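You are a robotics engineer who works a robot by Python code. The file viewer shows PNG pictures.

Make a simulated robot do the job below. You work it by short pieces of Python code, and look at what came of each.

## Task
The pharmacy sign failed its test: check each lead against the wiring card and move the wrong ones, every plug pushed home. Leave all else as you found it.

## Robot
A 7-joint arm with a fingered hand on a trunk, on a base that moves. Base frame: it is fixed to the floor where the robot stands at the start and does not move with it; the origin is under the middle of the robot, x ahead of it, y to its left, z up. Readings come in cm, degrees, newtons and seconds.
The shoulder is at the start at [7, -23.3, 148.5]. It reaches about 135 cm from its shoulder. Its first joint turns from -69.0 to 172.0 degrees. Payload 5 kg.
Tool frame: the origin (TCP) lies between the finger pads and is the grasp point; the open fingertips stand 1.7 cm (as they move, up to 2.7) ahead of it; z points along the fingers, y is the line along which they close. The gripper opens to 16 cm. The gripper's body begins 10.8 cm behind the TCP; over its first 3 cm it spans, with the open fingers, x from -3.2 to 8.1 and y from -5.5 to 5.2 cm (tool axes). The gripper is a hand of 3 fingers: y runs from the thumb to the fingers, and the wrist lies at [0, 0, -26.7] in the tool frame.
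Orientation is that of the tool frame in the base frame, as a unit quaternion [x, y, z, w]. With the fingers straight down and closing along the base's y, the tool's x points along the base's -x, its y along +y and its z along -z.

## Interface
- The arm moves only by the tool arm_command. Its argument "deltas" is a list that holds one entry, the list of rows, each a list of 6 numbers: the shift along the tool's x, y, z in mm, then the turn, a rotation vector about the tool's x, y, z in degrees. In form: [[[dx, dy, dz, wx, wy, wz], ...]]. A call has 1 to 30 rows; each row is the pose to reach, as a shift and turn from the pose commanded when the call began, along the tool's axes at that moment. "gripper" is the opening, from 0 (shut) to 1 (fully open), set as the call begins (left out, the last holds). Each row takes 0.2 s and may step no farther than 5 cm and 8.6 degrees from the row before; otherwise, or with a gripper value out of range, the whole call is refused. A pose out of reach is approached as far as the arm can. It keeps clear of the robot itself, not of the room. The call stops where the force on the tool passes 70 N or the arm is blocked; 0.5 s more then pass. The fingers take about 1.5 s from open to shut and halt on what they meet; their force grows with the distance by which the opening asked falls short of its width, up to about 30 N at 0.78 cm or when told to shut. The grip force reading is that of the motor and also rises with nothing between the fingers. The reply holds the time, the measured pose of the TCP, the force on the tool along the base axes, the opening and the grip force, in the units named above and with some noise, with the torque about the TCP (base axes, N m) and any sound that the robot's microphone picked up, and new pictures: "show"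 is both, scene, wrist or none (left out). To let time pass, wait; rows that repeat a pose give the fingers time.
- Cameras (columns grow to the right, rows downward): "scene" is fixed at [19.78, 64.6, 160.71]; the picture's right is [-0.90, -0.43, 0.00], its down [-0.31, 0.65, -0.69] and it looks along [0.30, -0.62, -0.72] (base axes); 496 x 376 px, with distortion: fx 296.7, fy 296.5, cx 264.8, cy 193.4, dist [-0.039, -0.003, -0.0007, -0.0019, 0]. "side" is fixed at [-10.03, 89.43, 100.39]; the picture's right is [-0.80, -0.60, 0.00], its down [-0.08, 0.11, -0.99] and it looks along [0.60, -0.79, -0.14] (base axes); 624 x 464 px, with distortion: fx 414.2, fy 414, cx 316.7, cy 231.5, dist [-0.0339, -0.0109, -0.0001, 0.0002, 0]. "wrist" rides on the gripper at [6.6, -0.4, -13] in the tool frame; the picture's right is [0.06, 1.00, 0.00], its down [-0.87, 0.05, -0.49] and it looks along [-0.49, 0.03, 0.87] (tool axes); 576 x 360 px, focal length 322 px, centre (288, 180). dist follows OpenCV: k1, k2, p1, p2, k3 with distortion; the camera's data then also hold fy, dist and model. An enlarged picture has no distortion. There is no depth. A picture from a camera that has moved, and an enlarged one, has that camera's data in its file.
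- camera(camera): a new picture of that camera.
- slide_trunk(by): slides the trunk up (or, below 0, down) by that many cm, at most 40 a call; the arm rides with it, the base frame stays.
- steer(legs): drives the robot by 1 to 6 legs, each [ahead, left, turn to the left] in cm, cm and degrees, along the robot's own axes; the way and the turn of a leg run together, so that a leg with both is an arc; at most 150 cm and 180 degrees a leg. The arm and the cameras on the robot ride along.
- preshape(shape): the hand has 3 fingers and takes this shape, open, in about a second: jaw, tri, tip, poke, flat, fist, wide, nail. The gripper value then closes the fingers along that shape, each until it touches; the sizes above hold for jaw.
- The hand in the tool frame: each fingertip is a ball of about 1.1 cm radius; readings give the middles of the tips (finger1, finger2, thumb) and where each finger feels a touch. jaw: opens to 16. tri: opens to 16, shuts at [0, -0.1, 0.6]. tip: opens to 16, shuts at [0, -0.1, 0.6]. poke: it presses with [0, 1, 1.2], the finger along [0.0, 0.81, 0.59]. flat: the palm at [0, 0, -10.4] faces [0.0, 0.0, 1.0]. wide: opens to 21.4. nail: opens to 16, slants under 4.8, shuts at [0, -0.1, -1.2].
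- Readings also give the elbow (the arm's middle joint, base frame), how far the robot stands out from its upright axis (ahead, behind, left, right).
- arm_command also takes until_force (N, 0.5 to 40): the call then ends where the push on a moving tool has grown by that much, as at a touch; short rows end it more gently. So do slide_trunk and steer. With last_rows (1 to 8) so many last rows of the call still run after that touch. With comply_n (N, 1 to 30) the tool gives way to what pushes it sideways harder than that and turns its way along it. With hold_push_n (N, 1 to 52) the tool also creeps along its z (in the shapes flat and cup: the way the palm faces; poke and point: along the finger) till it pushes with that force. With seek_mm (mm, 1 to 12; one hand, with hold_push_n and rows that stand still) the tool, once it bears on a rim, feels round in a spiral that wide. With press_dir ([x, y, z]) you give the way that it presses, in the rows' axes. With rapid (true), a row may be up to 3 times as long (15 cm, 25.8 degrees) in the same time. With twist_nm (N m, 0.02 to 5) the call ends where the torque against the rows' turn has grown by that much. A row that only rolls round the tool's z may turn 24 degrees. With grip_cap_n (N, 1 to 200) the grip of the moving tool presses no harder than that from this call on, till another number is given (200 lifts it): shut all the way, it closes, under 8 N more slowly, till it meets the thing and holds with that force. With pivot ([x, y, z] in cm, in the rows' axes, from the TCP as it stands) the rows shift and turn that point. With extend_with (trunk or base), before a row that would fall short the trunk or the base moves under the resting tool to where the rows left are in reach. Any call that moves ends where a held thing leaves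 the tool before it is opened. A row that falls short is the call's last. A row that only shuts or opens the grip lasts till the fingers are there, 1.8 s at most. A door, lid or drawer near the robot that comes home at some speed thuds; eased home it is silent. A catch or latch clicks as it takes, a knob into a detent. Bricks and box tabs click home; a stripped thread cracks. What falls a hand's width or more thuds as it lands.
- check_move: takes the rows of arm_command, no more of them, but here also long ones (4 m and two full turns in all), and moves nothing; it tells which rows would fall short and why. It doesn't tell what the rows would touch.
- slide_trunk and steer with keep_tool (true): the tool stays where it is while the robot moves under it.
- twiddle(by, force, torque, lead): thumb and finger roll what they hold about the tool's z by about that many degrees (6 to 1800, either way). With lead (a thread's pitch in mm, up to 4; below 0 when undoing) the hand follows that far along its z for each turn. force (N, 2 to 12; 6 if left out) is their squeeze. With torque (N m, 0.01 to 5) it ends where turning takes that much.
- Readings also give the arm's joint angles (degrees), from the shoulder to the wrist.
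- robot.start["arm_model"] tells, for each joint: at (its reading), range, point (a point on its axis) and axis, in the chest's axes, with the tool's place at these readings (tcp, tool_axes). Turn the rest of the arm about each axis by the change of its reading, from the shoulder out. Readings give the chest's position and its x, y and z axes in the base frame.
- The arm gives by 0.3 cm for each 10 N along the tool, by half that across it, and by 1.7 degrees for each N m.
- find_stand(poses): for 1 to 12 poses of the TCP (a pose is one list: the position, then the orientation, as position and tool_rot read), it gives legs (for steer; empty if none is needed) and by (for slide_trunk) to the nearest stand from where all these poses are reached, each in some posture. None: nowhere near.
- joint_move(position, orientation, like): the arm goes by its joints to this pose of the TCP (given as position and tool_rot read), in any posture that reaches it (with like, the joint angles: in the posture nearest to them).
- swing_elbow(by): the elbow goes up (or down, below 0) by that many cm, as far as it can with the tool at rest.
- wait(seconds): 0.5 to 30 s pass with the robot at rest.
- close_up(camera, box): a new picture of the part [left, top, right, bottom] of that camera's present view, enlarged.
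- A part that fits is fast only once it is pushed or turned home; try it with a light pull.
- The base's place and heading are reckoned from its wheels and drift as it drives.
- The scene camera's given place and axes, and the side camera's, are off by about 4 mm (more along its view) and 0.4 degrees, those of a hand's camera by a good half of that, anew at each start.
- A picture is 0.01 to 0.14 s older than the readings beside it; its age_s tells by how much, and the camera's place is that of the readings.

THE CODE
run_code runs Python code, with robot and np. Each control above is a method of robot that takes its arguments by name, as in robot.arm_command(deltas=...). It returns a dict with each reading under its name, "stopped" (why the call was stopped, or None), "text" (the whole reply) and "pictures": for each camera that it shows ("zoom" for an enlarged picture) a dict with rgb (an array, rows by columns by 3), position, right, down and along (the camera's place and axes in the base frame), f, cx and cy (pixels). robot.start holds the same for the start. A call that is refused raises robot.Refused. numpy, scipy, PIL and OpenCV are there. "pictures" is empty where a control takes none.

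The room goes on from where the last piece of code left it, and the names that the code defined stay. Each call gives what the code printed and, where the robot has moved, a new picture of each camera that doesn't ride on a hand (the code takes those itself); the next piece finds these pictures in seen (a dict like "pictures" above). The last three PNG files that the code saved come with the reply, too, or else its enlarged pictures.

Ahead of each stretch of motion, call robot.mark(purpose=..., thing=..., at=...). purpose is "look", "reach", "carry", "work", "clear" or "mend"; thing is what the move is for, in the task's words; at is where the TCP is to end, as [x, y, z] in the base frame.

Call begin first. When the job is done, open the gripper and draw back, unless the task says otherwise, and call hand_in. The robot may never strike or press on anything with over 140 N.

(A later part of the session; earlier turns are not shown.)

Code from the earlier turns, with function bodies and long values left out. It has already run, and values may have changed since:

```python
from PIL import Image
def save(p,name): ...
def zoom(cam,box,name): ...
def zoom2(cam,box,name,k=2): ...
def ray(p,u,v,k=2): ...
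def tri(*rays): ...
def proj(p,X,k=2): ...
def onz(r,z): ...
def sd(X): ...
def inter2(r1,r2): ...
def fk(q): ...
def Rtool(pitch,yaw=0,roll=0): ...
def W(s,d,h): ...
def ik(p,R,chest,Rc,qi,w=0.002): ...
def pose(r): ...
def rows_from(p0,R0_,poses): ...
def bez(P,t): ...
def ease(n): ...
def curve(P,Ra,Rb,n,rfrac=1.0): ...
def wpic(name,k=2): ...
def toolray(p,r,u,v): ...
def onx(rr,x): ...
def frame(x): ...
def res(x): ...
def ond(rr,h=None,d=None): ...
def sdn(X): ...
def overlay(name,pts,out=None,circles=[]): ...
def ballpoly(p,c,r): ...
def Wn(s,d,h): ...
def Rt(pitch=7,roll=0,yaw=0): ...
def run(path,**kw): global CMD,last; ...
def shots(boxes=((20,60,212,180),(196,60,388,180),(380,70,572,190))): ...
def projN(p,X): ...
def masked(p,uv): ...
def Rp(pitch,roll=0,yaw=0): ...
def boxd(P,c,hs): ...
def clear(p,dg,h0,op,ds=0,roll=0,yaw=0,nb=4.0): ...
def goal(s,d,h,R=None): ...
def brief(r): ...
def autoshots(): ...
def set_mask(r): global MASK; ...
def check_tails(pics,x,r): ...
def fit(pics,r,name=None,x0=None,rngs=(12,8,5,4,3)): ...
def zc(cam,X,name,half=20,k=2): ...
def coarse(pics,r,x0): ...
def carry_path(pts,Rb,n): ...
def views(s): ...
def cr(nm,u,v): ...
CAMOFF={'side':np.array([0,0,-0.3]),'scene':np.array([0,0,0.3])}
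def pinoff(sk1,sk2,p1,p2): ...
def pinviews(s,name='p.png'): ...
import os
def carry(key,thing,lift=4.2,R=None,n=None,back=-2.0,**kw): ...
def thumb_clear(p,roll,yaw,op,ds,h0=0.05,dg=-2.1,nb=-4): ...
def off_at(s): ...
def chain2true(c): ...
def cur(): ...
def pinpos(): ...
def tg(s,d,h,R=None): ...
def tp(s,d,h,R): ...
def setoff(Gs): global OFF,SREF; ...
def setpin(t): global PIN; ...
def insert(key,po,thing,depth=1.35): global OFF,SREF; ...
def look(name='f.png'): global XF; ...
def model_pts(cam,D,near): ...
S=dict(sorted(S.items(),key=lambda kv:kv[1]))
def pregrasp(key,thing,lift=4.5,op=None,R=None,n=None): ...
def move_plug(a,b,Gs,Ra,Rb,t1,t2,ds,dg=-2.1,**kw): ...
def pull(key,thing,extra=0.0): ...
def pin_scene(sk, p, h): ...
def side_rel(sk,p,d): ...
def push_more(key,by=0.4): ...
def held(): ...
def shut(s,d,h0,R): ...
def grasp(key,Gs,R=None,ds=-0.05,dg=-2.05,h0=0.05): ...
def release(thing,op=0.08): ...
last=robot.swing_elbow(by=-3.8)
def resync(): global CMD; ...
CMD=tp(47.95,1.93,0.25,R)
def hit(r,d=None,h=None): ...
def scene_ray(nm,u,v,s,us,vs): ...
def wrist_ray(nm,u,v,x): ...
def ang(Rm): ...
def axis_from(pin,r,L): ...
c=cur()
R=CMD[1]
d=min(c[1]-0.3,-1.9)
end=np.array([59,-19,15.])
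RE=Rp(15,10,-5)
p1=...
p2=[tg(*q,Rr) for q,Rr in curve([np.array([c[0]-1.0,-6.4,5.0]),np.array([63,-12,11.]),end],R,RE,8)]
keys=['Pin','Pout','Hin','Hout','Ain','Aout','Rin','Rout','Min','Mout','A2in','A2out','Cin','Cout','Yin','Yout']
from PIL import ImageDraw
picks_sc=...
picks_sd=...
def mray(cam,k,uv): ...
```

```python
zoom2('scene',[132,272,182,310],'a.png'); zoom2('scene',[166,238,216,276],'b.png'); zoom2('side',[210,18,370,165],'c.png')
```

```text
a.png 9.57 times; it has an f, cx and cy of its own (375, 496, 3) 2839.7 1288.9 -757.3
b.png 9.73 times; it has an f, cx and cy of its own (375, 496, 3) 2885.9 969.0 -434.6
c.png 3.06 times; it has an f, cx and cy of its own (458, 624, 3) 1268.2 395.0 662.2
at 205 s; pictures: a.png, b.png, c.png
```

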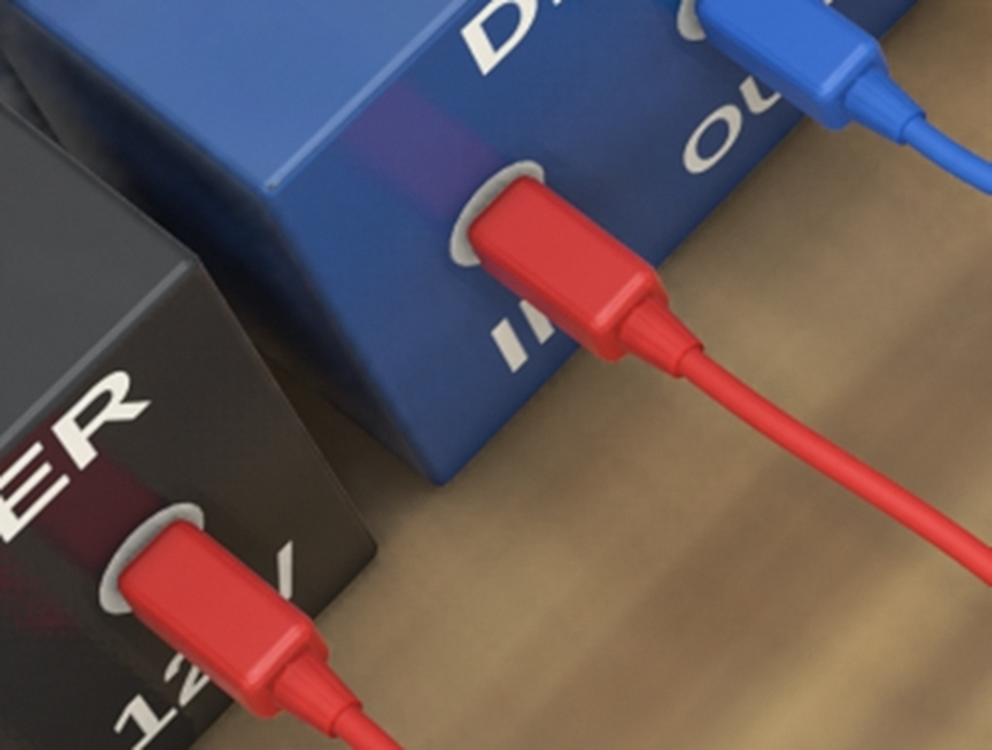

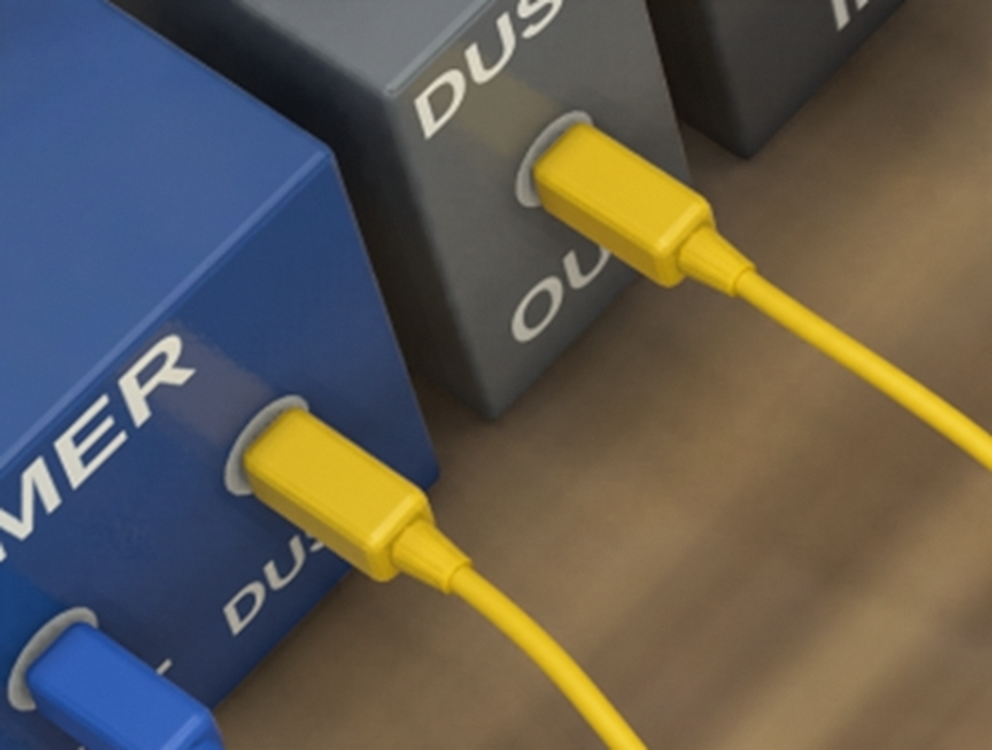

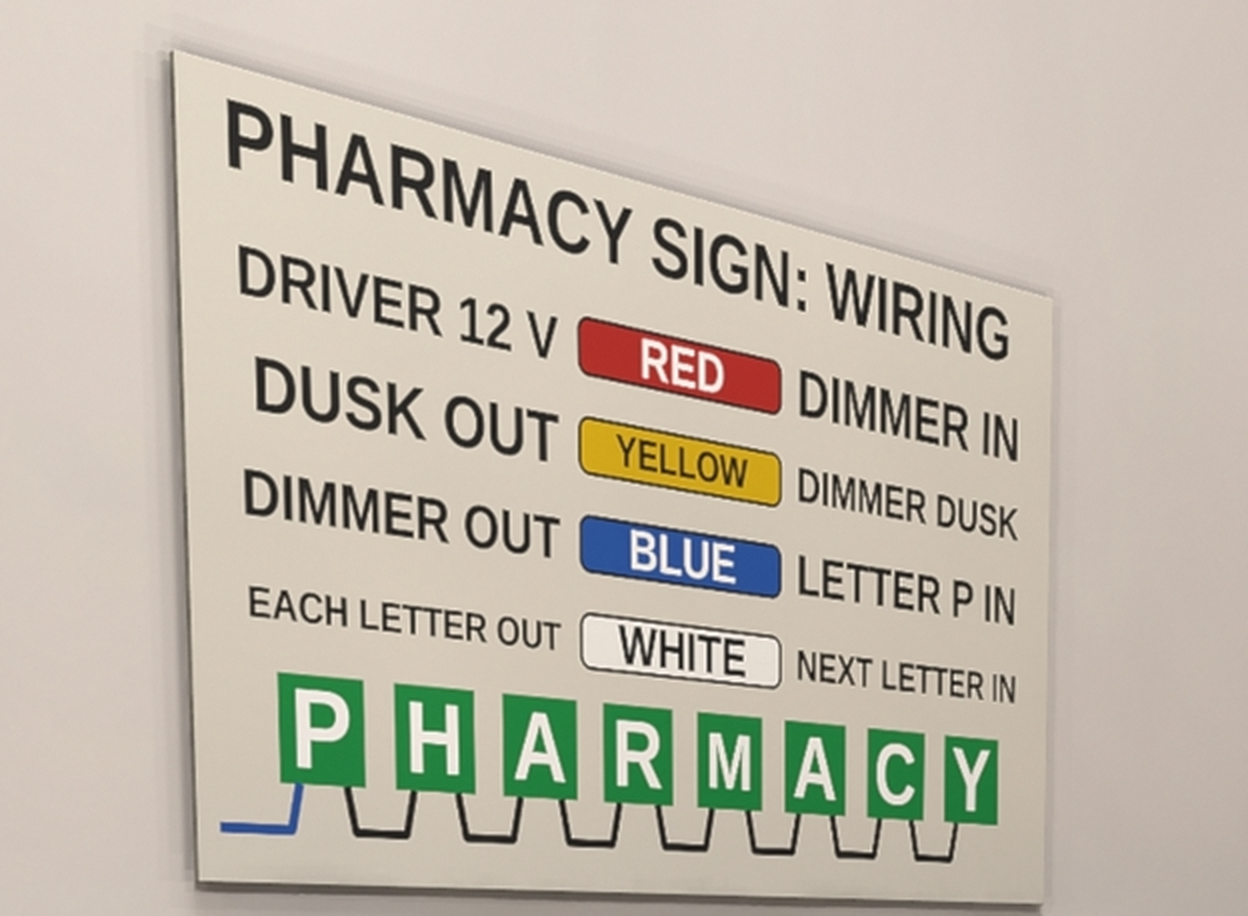

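Request:
hand_in()

```text
Handed in.
```

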